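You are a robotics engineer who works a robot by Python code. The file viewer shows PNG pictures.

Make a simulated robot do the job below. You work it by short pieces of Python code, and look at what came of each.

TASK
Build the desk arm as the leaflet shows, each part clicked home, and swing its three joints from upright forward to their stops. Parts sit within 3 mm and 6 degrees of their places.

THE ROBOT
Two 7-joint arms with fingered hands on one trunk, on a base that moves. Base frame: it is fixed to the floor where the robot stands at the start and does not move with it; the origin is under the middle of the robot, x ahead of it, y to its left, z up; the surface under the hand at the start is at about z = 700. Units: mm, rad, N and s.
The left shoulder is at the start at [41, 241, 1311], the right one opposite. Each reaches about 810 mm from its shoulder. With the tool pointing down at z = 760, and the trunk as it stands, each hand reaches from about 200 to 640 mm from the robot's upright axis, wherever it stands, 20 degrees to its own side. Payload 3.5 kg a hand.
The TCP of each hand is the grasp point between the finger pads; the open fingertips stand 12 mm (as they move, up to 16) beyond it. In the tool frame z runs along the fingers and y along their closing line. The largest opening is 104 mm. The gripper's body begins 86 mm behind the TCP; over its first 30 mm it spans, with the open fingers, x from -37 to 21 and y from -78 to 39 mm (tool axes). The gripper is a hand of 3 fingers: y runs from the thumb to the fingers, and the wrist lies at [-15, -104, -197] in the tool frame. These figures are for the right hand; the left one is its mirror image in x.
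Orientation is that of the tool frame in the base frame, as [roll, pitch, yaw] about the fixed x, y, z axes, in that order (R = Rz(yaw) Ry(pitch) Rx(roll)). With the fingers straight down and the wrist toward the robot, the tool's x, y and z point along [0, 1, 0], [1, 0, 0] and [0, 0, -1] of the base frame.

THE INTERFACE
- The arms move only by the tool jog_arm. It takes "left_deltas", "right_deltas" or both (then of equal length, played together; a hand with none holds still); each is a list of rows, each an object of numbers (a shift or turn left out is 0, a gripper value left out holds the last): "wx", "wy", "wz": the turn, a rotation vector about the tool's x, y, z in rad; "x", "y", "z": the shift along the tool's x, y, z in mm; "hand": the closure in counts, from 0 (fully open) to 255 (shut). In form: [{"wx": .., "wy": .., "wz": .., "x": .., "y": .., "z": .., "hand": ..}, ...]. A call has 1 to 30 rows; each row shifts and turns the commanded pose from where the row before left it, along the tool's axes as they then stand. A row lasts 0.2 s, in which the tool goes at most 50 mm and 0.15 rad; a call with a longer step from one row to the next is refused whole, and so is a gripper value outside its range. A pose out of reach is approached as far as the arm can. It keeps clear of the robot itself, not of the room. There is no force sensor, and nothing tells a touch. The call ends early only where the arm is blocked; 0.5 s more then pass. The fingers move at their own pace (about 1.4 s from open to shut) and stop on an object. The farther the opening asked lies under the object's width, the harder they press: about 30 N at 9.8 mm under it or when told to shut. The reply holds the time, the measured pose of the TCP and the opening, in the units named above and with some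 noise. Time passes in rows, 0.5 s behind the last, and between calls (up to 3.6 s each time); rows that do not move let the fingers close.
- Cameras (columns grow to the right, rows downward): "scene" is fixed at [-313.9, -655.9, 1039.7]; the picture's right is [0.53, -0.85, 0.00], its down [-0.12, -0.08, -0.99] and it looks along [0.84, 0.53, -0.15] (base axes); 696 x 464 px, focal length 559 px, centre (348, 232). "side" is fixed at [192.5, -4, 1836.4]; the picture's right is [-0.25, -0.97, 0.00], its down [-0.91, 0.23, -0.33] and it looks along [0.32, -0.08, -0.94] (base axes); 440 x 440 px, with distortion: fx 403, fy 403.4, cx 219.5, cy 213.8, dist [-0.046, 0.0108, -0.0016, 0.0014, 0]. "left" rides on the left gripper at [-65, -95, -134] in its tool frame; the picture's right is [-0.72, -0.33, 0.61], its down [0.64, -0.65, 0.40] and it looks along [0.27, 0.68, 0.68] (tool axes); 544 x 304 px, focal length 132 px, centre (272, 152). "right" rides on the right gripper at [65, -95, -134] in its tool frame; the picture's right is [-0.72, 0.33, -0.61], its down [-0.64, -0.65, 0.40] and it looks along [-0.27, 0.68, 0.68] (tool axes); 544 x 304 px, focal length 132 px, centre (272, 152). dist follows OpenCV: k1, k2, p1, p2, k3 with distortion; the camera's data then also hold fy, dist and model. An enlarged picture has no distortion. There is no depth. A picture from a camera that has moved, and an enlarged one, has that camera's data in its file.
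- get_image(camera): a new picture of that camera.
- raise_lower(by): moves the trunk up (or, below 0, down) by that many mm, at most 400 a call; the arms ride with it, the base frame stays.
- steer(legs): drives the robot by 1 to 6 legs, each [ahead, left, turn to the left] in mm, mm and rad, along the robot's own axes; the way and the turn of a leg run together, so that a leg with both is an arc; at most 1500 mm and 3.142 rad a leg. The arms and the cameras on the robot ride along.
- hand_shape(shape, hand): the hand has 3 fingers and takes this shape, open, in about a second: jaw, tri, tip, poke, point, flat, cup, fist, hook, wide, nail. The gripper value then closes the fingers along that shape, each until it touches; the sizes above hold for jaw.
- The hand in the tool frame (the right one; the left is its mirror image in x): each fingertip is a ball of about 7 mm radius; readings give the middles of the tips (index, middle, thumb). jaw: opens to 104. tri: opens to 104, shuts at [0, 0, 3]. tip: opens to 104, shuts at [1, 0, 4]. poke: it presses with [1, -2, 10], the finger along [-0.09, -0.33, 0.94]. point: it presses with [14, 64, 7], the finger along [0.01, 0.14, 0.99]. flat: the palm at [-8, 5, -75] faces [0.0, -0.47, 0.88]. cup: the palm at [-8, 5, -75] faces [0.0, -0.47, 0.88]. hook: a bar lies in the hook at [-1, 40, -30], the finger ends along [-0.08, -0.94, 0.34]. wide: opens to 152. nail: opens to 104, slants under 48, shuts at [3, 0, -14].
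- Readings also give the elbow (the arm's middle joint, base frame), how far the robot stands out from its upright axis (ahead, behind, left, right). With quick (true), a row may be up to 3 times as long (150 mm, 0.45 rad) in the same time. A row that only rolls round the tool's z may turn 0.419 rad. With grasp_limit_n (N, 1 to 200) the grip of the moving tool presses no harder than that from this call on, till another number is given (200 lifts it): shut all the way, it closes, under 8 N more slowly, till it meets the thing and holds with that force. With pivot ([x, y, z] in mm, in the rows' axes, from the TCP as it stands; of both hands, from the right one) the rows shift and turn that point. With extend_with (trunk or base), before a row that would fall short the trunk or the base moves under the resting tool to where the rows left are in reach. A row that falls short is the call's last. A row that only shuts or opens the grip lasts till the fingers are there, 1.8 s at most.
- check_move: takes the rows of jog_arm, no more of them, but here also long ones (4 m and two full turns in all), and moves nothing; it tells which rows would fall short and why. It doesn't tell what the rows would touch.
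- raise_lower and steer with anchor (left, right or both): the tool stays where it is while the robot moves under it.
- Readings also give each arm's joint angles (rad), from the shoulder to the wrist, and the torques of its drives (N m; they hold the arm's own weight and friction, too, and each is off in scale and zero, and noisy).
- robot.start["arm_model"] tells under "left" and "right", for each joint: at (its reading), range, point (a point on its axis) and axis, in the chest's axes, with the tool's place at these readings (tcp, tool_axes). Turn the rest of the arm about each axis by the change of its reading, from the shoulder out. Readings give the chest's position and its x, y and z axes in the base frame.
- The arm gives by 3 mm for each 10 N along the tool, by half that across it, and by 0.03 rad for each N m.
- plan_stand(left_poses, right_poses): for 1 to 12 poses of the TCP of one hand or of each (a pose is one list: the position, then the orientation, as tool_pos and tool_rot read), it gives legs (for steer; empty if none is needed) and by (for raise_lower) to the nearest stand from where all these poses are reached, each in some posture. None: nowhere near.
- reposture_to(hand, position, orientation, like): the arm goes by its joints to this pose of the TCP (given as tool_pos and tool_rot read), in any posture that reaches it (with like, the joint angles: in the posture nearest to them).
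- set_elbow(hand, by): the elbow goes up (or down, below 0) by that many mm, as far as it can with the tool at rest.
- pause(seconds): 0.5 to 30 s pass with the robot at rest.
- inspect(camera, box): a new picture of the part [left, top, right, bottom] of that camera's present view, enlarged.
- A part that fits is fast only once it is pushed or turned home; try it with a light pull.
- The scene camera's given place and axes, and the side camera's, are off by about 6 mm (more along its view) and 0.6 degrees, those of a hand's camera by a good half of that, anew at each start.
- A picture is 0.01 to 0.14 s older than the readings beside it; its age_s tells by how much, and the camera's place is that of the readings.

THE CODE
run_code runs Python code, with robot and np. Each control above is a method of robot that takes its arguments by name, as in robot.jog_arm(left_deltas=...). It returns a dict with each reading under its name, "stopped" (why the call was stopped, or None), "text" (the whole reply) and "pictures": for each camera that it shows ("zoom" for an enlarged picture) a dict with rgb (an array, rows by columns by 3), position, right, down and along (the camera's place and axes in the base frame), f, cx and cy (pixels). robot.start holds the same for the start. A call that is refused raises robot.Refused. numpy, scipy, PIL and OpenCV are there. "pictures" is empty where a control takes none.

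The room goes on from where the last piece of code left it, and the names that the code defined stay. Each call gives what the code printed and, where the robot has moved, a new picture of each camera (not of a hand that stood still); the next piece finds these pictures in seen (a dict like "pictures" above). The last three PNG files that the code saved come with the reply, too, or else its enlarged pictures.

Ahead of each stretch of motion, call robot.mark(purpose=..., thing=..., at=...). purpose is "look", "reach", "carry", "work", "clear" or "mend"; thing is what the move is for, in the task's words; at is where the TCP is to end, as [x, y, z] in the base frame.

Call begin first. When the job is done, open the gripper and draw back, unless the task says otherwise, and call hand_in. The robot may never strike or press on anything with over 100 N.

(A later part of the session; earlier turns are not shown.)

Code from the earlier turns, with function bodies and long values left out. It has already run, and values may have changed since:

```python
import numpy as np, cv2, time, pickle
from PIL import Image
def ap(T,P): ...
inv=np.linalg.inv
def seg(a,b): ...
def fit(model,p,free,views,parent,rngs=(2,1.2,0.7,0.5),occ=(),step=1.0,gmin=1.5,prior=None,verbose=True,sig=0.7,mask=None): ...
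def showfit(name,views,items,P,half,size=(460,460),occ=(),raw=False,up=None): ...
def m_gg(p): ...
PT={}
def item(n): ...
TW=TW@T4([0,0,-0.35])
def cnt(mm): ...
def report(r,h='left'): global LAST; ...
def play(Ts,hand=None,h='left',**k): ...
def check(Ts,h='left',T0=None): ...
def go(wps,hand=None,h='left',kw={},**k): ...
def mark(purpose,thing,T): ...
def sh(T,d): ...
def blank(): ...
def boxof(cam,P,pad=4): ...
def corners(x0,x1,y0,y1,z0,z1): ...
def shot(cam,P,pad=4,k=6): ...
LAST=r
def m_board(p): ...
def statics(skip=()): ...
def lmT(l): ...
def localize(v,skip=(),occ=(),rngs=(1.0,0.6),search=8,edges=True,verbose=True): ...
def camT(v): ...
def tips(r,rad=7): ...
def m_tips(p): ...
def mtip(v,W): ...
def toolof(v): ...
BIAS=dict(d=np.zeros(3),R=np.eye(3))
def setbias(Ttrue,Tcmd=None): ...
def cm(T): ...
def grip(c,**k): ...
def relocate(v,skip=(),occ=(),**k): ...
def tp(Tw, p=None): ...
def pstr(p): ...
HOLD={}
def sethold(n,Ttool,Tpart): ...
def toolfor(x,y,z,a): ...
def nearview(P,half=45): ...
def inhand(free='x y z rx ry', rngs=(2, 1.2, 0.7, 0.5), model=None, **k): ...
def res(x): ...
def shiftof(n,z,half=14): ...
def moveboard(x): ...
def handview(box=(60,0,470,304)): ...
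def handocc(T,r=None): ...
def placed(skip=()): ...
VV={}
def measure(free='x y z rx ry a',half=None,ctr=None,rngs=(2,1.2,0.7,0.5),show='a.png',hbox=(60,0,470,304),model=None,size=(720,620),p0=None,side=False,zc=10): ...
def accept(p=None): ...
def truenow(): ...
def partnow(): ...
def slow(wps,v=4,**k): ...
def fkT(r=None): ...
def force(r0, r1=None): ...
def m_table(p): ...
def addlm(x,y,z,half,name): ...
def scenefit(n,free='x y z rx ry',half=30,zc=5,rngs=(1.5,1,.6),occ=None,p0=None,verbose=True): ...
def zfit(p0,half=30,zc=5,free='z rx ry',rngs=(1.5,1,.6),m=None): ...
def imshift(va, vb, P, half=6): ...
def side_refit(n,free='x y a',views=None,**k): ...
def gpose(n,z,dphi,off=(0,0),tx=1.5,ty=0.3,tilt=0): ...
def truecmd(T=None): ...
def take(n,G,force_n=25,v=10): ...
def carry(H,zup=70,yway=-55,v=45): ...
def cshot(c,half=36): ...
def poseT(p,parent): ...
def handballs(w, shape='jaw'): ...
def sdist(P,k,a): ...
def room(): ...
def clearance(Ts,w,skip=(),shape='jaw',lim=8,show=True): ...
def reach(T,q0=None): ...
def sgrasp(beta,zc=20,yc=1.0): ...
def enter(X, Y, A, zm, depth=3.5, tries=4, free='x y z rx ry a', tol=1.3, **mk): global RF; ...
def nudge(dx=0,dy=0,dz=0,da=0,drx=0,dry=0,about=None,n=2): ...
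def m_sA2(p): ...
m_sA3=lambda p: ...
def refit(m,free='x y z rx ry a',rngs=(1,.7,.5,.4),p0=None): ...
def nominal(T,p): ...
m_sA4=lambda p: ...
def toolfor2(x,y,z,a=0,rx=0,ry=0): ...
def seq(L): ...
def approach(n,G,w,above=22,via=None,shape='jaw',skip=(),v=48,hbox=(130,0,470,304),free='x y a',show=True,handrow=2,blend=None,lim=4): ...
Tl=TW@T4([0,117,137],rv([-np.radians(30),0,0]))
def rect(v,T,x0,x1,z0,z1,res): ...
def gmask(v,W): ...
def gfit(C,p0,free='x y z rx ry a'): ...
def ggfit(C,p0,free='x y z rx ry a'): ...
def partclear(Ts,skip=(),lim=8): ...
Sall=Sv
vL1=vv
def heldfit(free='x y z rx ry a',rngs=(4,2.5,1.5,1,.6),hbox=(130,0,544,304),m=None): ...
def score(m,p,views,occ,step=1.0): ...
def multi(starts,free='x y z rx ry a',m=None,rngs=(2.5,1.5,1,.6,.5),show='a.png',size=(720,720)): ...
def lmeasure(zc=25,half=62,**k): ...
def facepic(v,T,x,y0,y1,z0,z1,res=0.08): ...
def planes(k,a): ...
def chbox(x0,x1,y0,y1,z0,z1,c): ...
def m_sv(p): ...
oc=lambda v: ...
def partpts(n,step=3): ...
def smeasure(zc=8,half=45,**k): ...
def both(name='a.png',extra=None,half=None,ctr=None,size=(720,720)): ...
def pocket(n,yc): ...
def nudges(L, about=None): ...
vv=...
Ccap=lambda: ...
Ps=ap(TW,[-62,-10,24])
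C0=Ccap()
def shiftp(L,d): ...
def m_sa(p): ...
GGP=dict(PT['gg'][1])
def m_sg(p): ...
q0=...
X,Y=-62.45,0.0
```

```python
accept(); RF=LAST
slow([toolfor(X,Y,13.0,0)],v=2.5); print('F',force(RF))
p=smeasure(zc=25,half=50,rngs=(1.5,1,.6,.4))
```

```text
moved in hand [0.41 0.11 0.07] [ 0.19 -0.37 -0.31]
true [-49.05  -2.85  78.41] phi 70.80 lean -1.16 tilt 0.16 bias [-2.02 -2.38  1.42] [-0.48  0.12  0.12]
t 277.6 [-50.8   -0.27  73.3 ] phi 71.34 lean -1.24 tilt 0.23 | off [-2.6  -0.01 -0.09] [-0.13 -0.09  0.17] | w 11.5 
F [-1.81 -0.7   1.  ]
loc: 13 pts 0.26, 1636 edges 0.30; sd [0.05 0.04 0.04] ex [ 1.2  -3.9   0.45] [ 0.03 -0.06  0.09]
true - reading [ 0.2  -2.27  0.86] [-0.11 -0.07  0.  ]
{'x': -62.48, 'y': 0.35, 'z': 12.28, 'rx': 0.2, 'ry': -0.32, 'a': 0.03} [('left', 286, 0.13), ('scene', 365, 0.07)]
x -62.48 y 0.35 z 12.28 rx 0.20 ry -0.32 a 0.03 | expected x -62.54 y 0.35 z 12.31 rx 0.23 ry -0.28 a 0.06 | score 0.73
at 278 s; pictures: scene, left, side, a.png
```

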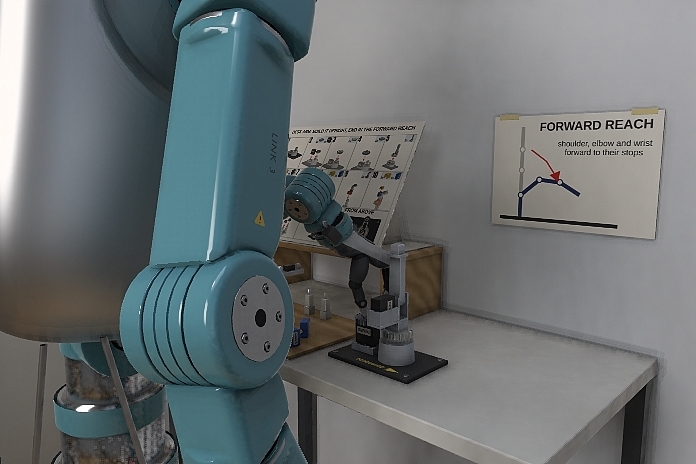

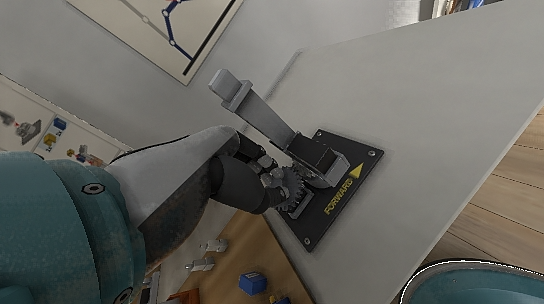

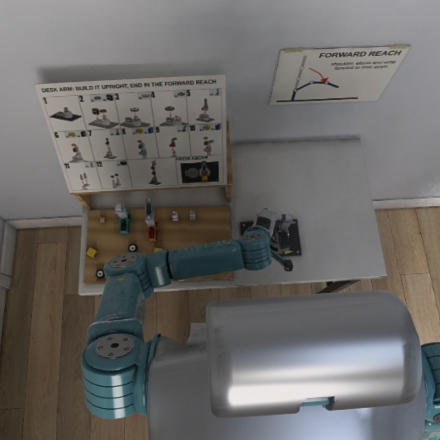

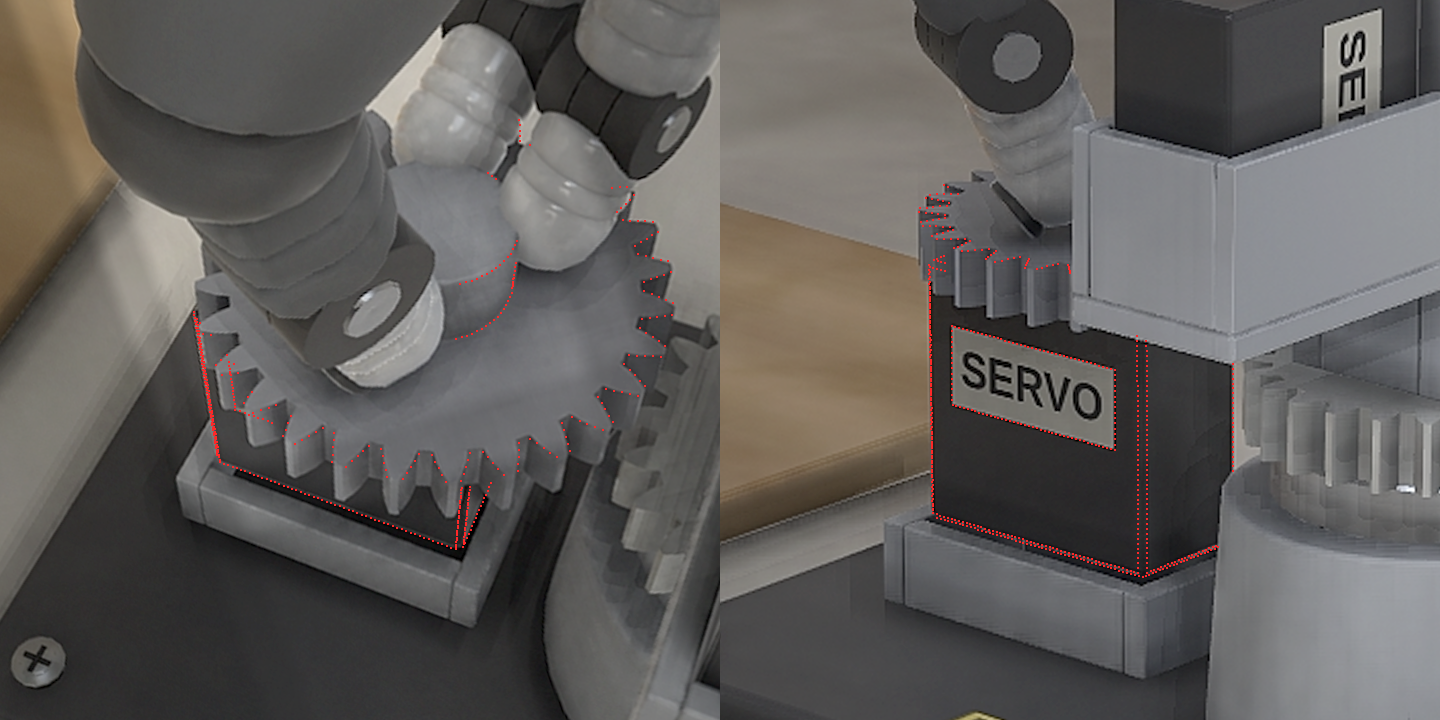

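```python
RF=LAST; nudges([(-0.1,-0.35,-0.8),(-0.2,-0.35,-2),(-0.3,-0.35,-3.3),(-0.3,-0.35,-4.5)]); print('F',force(RF))
p=smeasure(zc=25,half=50,rngs=(1.5,1,.6,.4))
```

```text
t 278.7 [-51.06  -1.03  69.6 ] phi 71.34 lean -1.24 tilt 0.23 | off [-2.57 -0.42  0.71] [-0.13 -0.09  0.17] | w 11.6 
F [-1.87 -0.14 -2.9 ]
loc: 12 pts 0.23, 1596 edges 0.31; sd [0.05 0.04 0.04] ex [ 1.58 -1.66  1.78] [-0.04  0.07  0.06]
true - reading [-0.02 -1.76  1.57] [-0.15 -0.04 -0.05]
{'x': -65.18, 'y': 0.37, 'z': 10.0, 'rx': 0.28, 'ry': 2.41, 'a': -0.31} [('left', 211, 0.16), ('scene', 209, 0.17)]
x -65.18 y 0.37 z 10.00 rx 0.28 ry 2.41 a -0.31 | expected x -63.05 y 0.06 z 9.31 rx 0.20 ry -0.24 a 0.01 | score 0.39
at 279 s; pictures: scene, side, a.png
```

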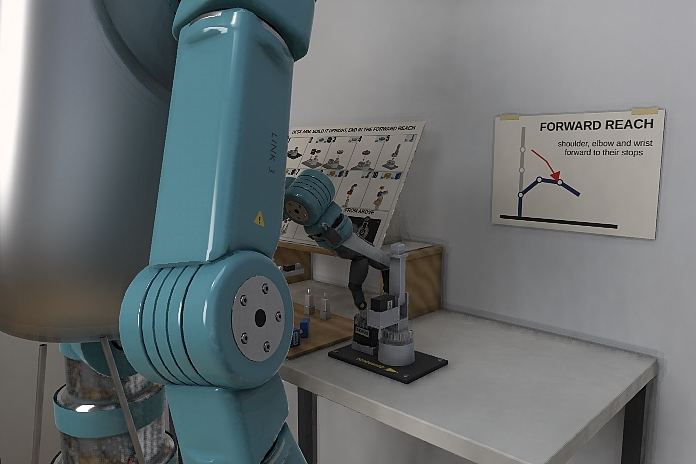

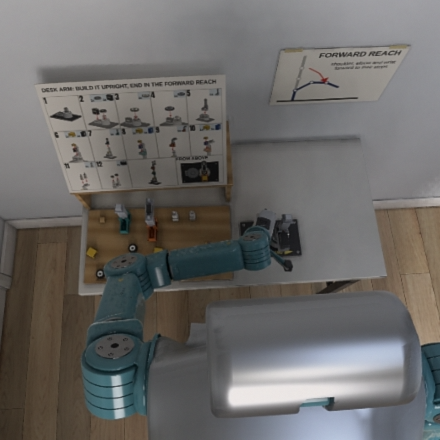

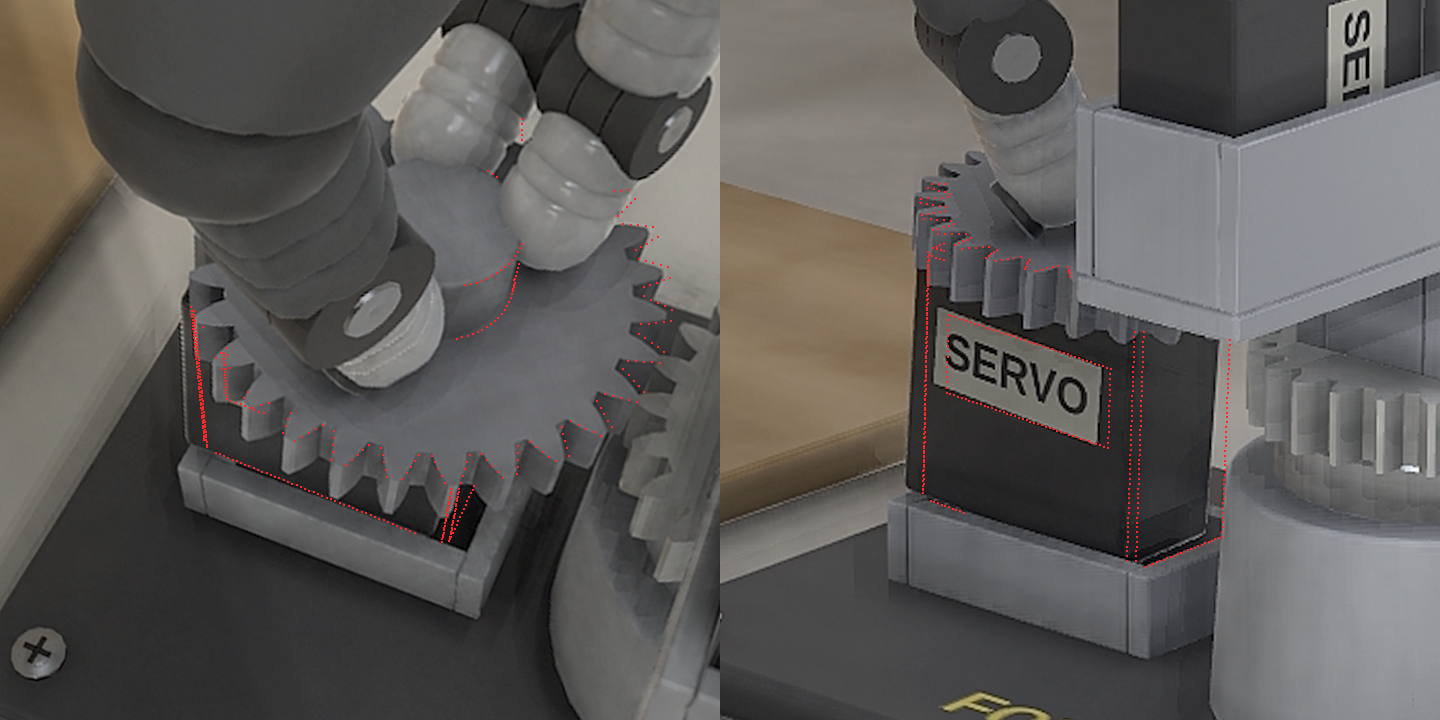

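```python
p=multi([dict(x=-2.3,z=0.8,ry=2.2),dict(x=-3,z=0.5,ry=2.5),dict(x=-2,y=-.6,z=1,ry=2),dict(x=-3,y=.6,z=.3,ry=2.2)],rngs=(1.5,1,.6,.4))
```

```text
0.74 x -67.89 y -0.30 z 10.52 rx -0.00 ry 4.88 a 1.25
0.74 x -67.90 y -0.28 z 10.52 rx 0.01 ry 4.89 a 1.26
0.74 x -67.89 y -0.29 z 10.52 rx 0.01 ry 4.88 a 1.25
0.74 x -67.90 y -0.29 z 10.52 rx 0.01 ry 4.89 a 1.25
at 279 s; pictures: a.png
```

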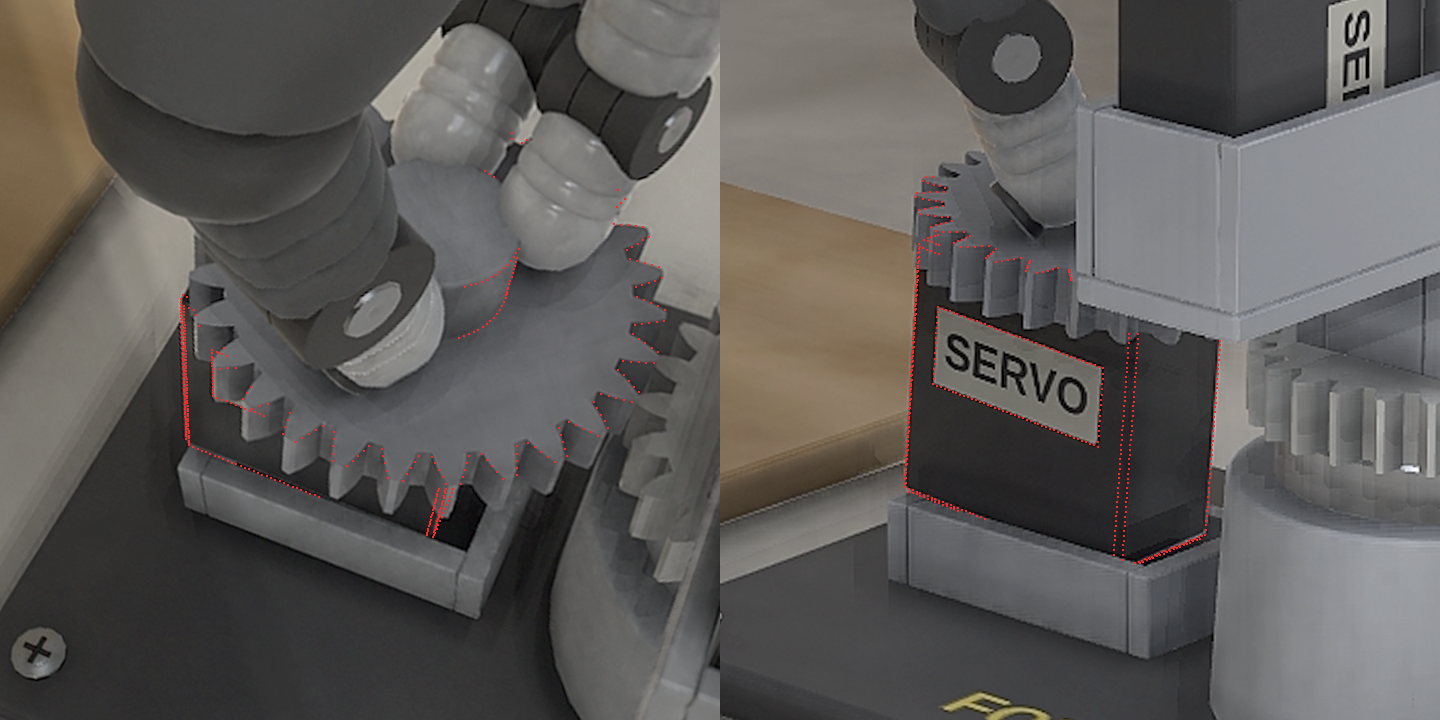

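```python
accept(); BIAS['d']=BIAS['d']+TW[:3,:3]@np.array([0,0,-1.0]); 
seq([toolfor2(-67.7,-0.2,11.3,1.0,0,4.8),toolfor2(-66,-0.1,11.7,0.6,0,3.6),toolfor2(-64,0,11.8,0.3,0,2.4),toolfor2(-62.3,0,11.7,0,0,1.5)]); print('F',force(RF))
p=smeasure(zc=25,half=50,rngs=(2.5,1.5,1,.6,.4))
```

```text
moved in hand [-4.84 -0.34  1.23] [-0.13  5.14  1.24]
true [-51.07  -2.79  71.17] phi 71.29 lean -1.11 tilt 0.15 bias [-2.58 -2.18  2.27] [-0.28 -0.12  0.12]
t 279.8 [-50.08  -0.84  71.7 ] phi 70.41 lean -1.92 tilt -2.87 | off [-3.51 -0.28 -0.27] [-0.42  0.16  0.41] | w 11.5 
F [-0.01 -0.4  -0.64]
loc: 11 pts 0.30, 1216 edges 0.29; sd [0.07 0.06 0.06] ex [ 1.55 -2.54  1.45] [-0.06 -0.18  0.43]
true - reading [-0.49 -2.43  0.78] [ 0.01  0.39 -0.15]
{'x': -65.15, 'y': 0.22, 'z': 10.91, 'rx': 0.38, 'ry': 2.69, 'a': -0.08} [('left', 276, 0.1), ('scene', 355, 0.1)]
x -65.15 y 0.22 z 10.91 rx 0.38 ry 2.69 a -0.08 | expected x -64.45 y -0.70 z 11.09 rx -0.13 ry 2.17 a 0.13 | score 0.72
at 280 s; pictures: scene, left, side, a.png
```

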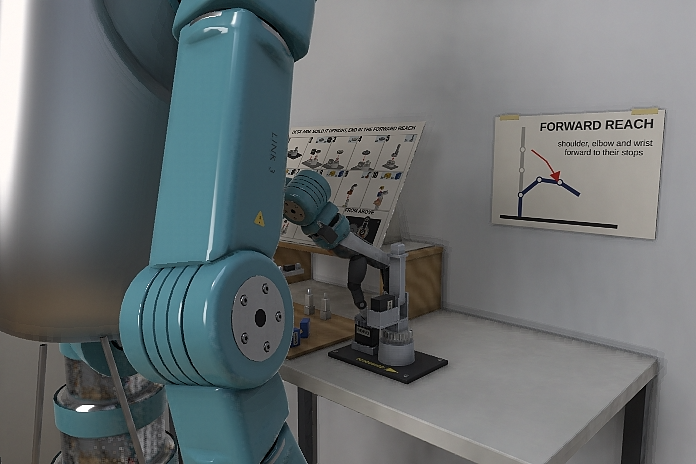

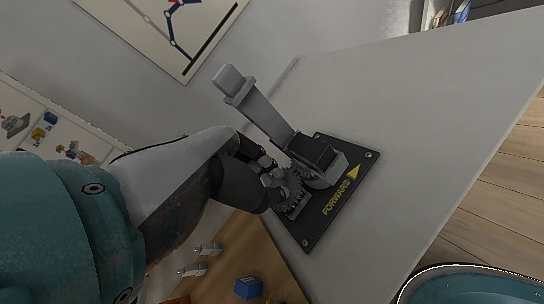

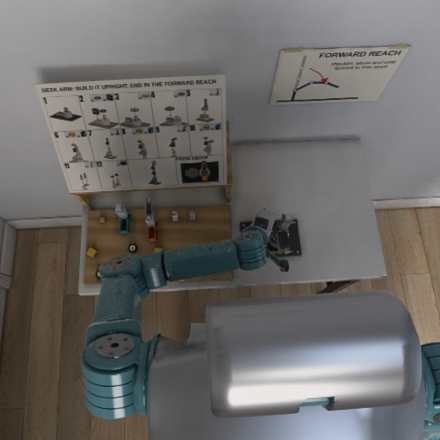

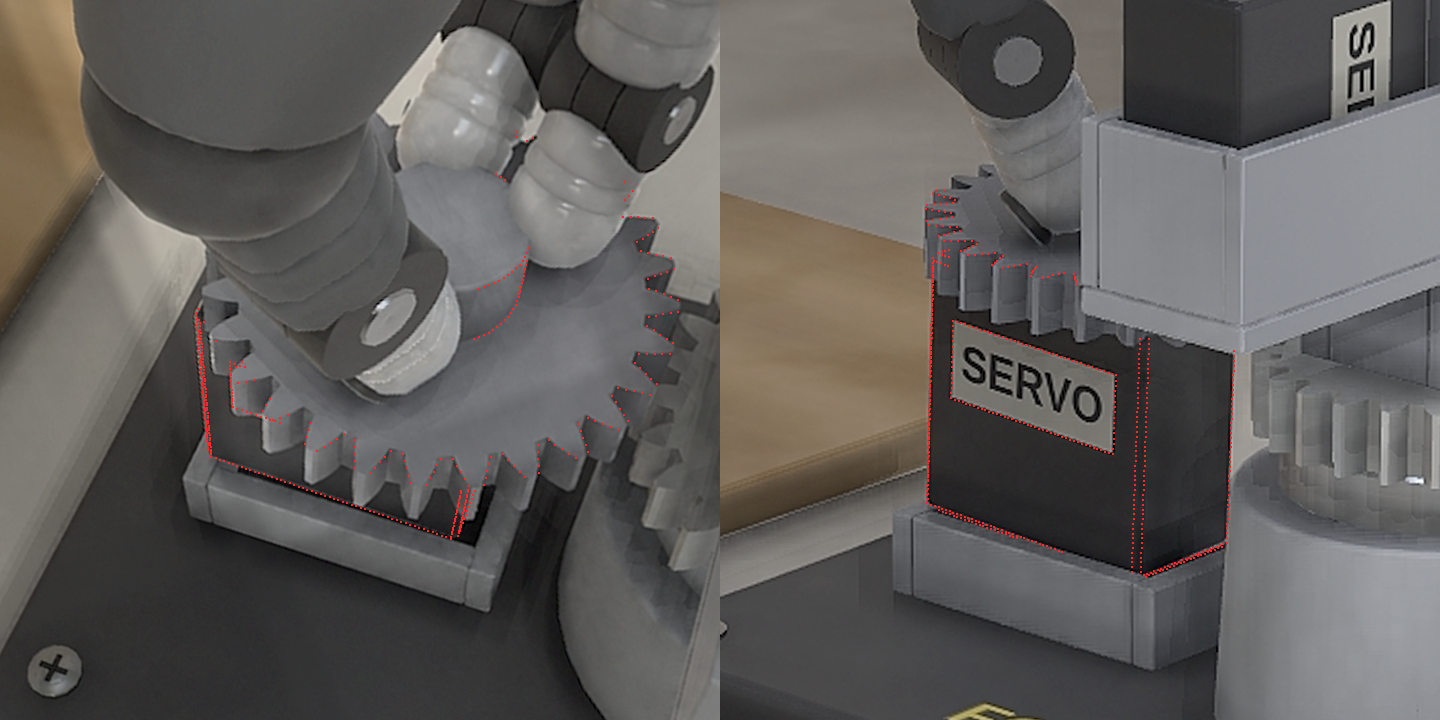

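```python
nudges([(1.5,0,0.7,0,-0.6),(3.0,0,0.9,0,-1.2),(4.0,0,0.6,0,-1.6),(4.0,0,-1.0,0,-1.8),(3.8,0,-2.5,0,-2.2)]); print('F',force(RF))
p=smeasure(zc=25,half=50,rngs=(2.5,1.5,1,.6,.4))
```

```text
t 281.1 [-46.91  -1.46  71.7 ] phi 70.15 lean -2.77 tilt -4.99 | off [-1.73 -0.9   1.66] [-0.35  0.08  0.06] | w 11.4 
F [ 1.46 -0.26 -2.55]
loc: 13 pts 0.22, 1434 edges 0.29; sd [0.04 0.04 0.04] ex [ 0.5  -2.75  1.97] [0.06 0.09 0.02]
true - reading [-1.45 -1.71  0.49] [-0.01  0.03 -0.01]
{'x': -61.52, 'y': 0.04, 'z': 10.53, 'rx': 0.35, 'ry': 1.11, 'a': -0.55} [('left', 261, 0.15), ('scene', 279, 0.07)]
x -61.52 y 0.04 z 10.53 rx 0.35 ry 1.11 a -0.55 | expected x -59.38 y -0.48 z 10.23 rx -0.07 ry -0.48 a -0.06 | score 0.69
at 281 s; pictures: scene, side, a.png
```

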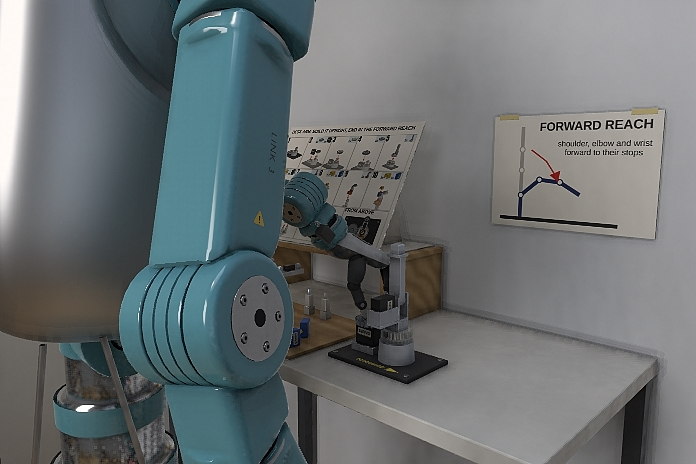

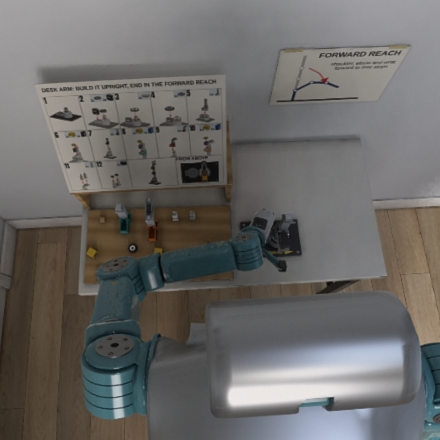

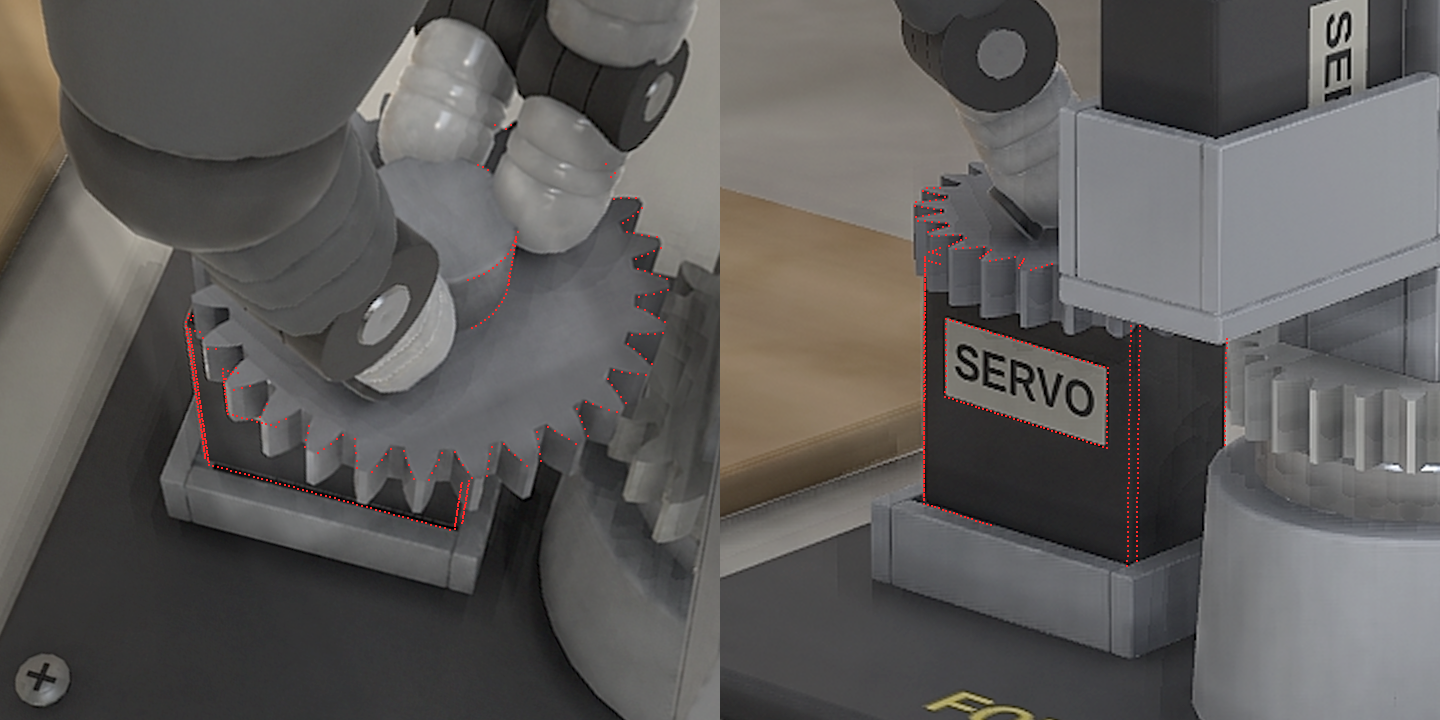

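```python
nudges([(-0.8,0,1.3),(-1.7,0,1.3),(-2.0,0,0),(-2.0,0,-2),(-2.0,0,-4)]); print('F',force(RF))
accept_=VV['p']; p=smeasure(zc=25,half=50,rngs=(2.5,1.5,1,.6,.4),p0=dict(x=-62,ry=0))
```

```text
t 282.5 [-50.72  -0.15  65.9 ] phi 70.20 lean -2.66 tilt -5.10 | off [-3.55  0.42 -0.14] [-0.49  0.01  0.1 ] | w 12.2 
F [ 0.23  0.07 -0.64]
loc: 11 pts 0.15, 1437 edges 0.30; sd [0.04 0.04 0.04] ex [ 1.74 -1.24  1.55] [0.16 0.11 0.04]
true - reading [ 0.38 -2.74  1.07] [ 0.06  0.08 -0.07]
{'x': -62.03, 'y': 0.65, 'z': 4.84, 'rx': 1.01, 'ry': -0.59, 'a': -0.44} [('left', 193, 0.09), ('scene', 252, 0.07)]
x -62.03 y 0.65 z 4.84 rx 1.01 ry -0.59 a -0.44 | expected x -61.34 y -0.29 z 5.00 rx -0.15 ry -0.49 a -0.08 | score 0.74
at 282 s; pictures: scene, left, side, a.png
```

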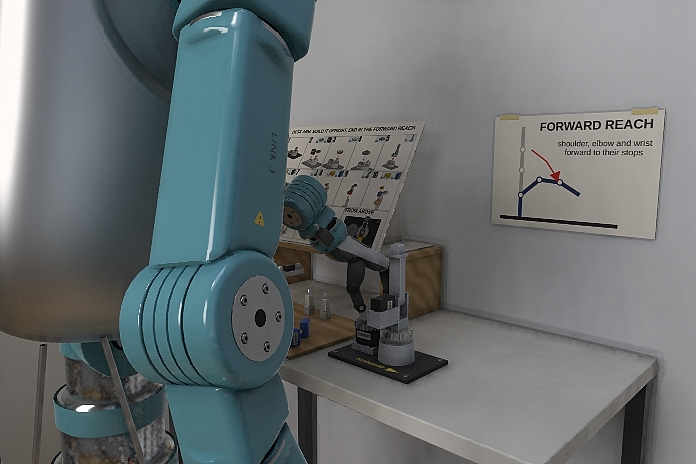

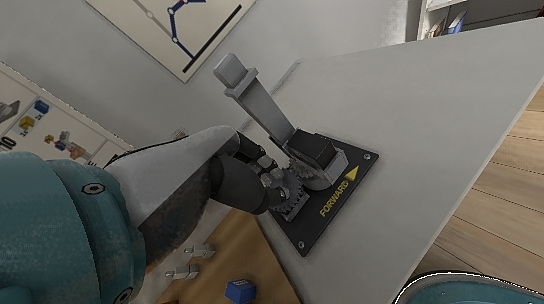

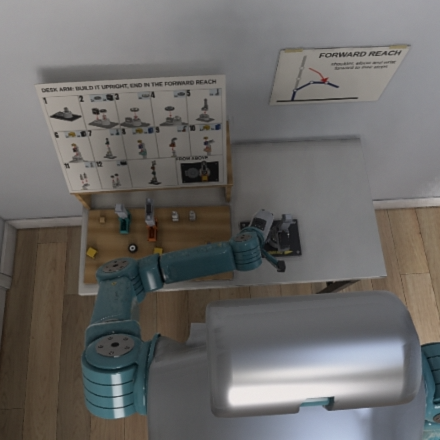

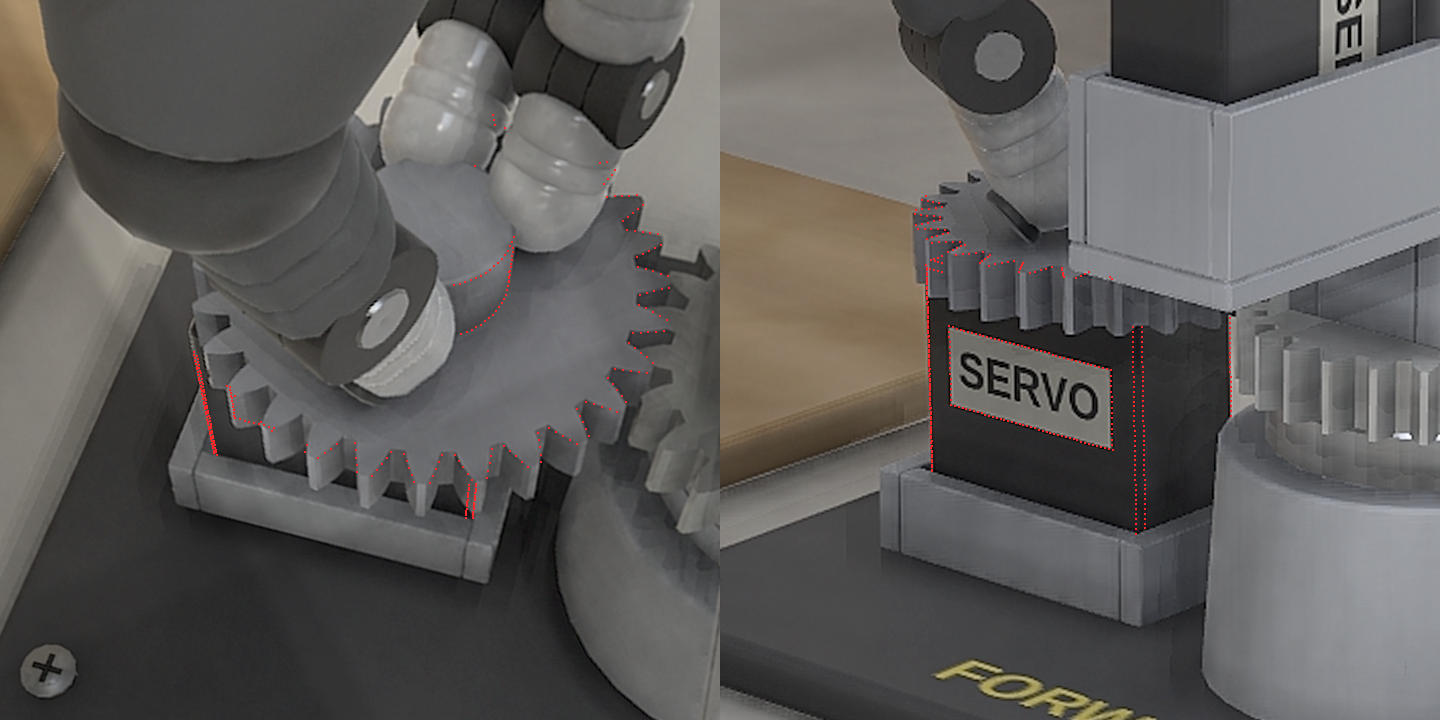

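```python
accept(); RF=LAST; mark('work','base servo',toolfor(-62.1,0.2,0,0))
def sfit(C,p0,free='x y z rx ry a'):
    p=fit(m_sg,p0,free,[C],TW,occ=[handocc(truecmd())]+placed(['sg']),rngs=(1.5,1,.6,.4),prior=dict(x=.5,y=.5),step=.6,verbose=False); return p
Cprev=Ccap(); Cs=[]
for z in (1.2,-1.5,-5,-11):
    slow([toolfor(-62.1-max(0,-z)*0.1,0.2-max(0,-z)*0.1,z,0)],v=3); C=Ccap(); Cs.append(C); p=sfit(C,dict(p,z=max(z,0)))
    print('   F',force(RF),pstr(p),'| shift',imshift(Cprev,C,ap(TW,[-62,-10,24+max(z,0)]),6)); Cprev=C
showfit('a.png',[Cs[0],Cs[-1]],[],ap(TW,[-55,0,30]),42,(700,600))
```

```text
moved in hand [-0.69  0.94 -0.15] [ 1.16 -0.1  -0.37]
true [-50.34  -2.89  66.97] phi 70.13 lean -2.69 tilt -5.00 bias [-3.17 -2.33  0.93] [-0.43  0.09  0.04]
t 283.3 [-49.35  -0.4   60.6 ] phi 70.62 lean -1.69 tilt -4.76 | off [-2.76 -0.58 -1.72] [-0.27  0.07  0.09] | w 12.3 
   F [ 0.99 -0.7   1.2 ] x -62.07 y 0.77 z 0.26 rx 0.18 ry -0.29 a -0.39 | shift None
t 283.8 [-49.01  -0.54  60.1 ] phi 70.58 lean -1.80 tilt -4.81 | off [-2.28 -0.57  0.48] [-0.19 -0.02  0.04] | w 12.3 
   F [ 1.89  1.12 -2.71] x -62.17 y 0.88 z -0.17 rx 0.50 ry -0.11 a -0.51 | shift (array([-0.03, -0.44]), 0.99)
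t 284.3 [-48.07  -0.67  60.8 ] phi 70.60 lean -1.97 tilt -4.99 | off [-0.99 -0.35  4.68] [-0.08 -0.24  0.06] | w 12.4 
   F [ 2.15  1.38 -8.8 ] x -62.24 y 1.00 z -0.24 rx 0.68 ry -0.09 a -0.42 | shift (array([-0.02, -0.07]), 0.99)
t 285.1 [-47.74  -0.81  60.4 ] phi 70.50 lean -2.14 tilt -4.99 | off [-0.06  0.11 10.28] [ 0.08 -0.29 -0.04] | w 13.2 
   F [  3.31   2.29 -20.15] x -62.31 y 1.08 z -0.37 rx 0.81 ry 0.12 a -0.41 | shift (array([ 0.04, -0.14]), 0.98)
at 285 s; pictures: scene, left, side, a.png
```

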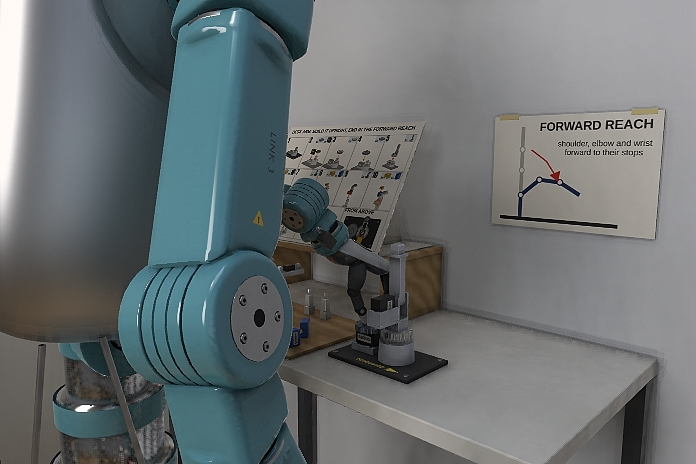

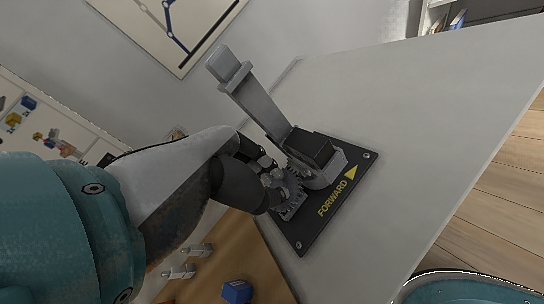

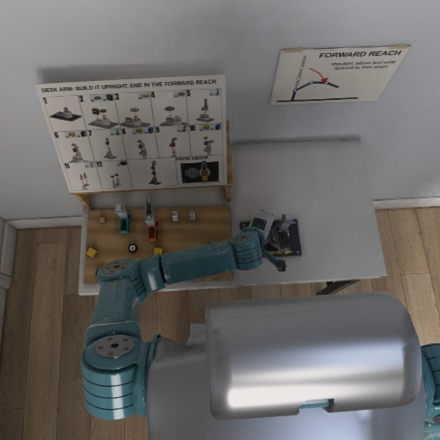

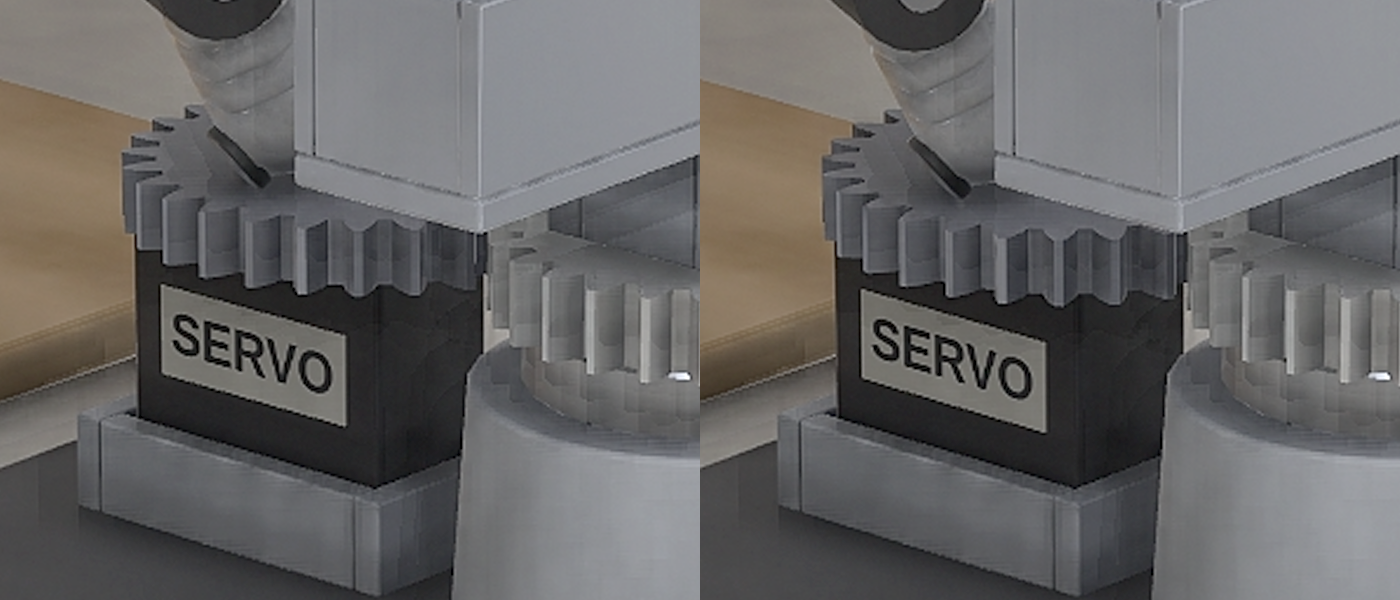

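```python
slow([toolfor(-62.1,0.2,-0.3,0)],v=5); C1=Ccap(); print('F',force(RF),imshift(Cs[1],C1,Ps,6))
for z in (0.7,1.6,2.5):
    play([cm(toolfor(-62.1,0.2,z,0))]); C=Ccap(); a=imshift(C1,C,Ps,6); print(z,'F',force(RF),'servo',a,'gear',imshift(C1,C,ap(TW,[-70,-23,46]),4))
    if a is None or a[0][1]>0.45: break
blank()
```

```text
t 286.2 [-48.21  -1.    60.7 ] phi 70.46 lean -1.75 tilt -4.81 | off [-1.63 -1.18 -0.12] [-0.24  0.   -0.08] | w 13.6 
F [-0.32 -0.44 -0.68] (array([-0.12,  0.01]), 0.98)
t 286.7 [-48.37  -1.23  60.9 ] phi 70.46 lean -1.75 tilt -4.81 | off [-1.79 -1.41 -0.92] [-0.24  0.   -0.08] | w 13.5 
0.7 F [-0.7  -0.49  2.  ] servo (array([-0.37,  0.04]), 0.99) gear (array([-0.45,  0.06]), 0.94)
t 287.2 [-49.3    0.42  61.8 ] phi 70.52 lean -1.80 tilt -4.87 | off [-2.72  0.25 -0.92] [-0.2  -0.07 -0.01] | w 13.5 
1.6 F [2.19 1.26 0.3 ] servo (array([-0.04,  0.9 ]), 0.98) gear (array([0.03, 1.01]), 0.97)
at 287 s; pictures: scene, side, a.png
```

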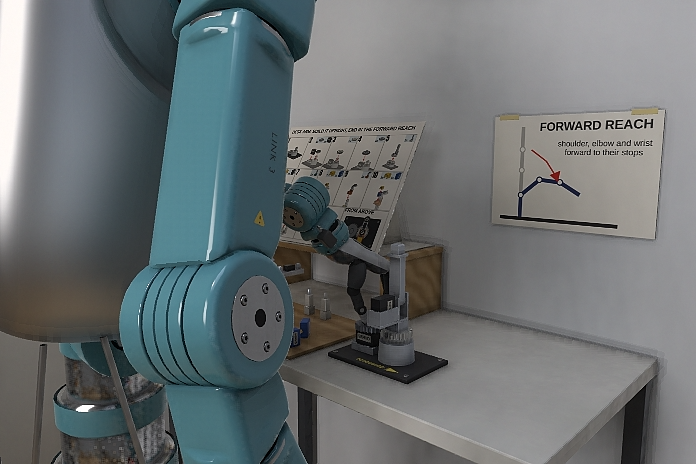

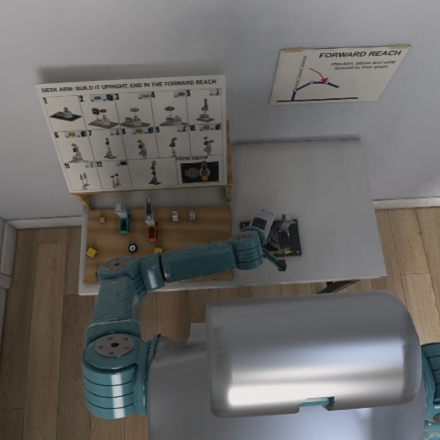

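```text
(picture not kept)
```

```python
play([cm(toolfor(-62.1,0.2,z,0)) for z in (-0.5,-2.5,-2.5,-0.5)]); C=Ccap(); p=sfit(C,dict(p,z=0)); print(pstr(p))
mark('clear','base servo',sh(truecmd(),[0,0,25]))
print(PT['cB'][1]); 
showfit('a.png',[Sall,vL1],[item('cB')],ap(item('cB')[1],[0,0,10]),30,(600,600),raw=True)
Sv=shot('side',corners(-560,-140,117,270,137,400),2,k=6)
Image.fromarray(np.hstack([rect(Sv,Tl,-562,-470,85,180,0.13),rect(Sv,Tl,-270,-145,0,95,0.13)[:731]])).save('b.png')
```

```text
t 288.3 [-49.27  -0.28  60.4 ] phi 70.46 lean -1.80 tilt -4.87 | off [-2.68 -0.46 -0.22] [-0.2  -0.07 -0.07] | w 13.5 
x -62.46 y 1.11 z -0.40 rx -0.25 ry -0.01 a -0.40
{'x': -214.23699079255445, 'y': -78.42840085214331, 'z': 0, 'a': -25.538695007443977, 'w': 26.564273745215708, 'd': 30.140560079565788, 'h': 21.331691438834955, 't': 2.770462184653097}
at 288 s; pictures: scene, side, a.png, b.png
```

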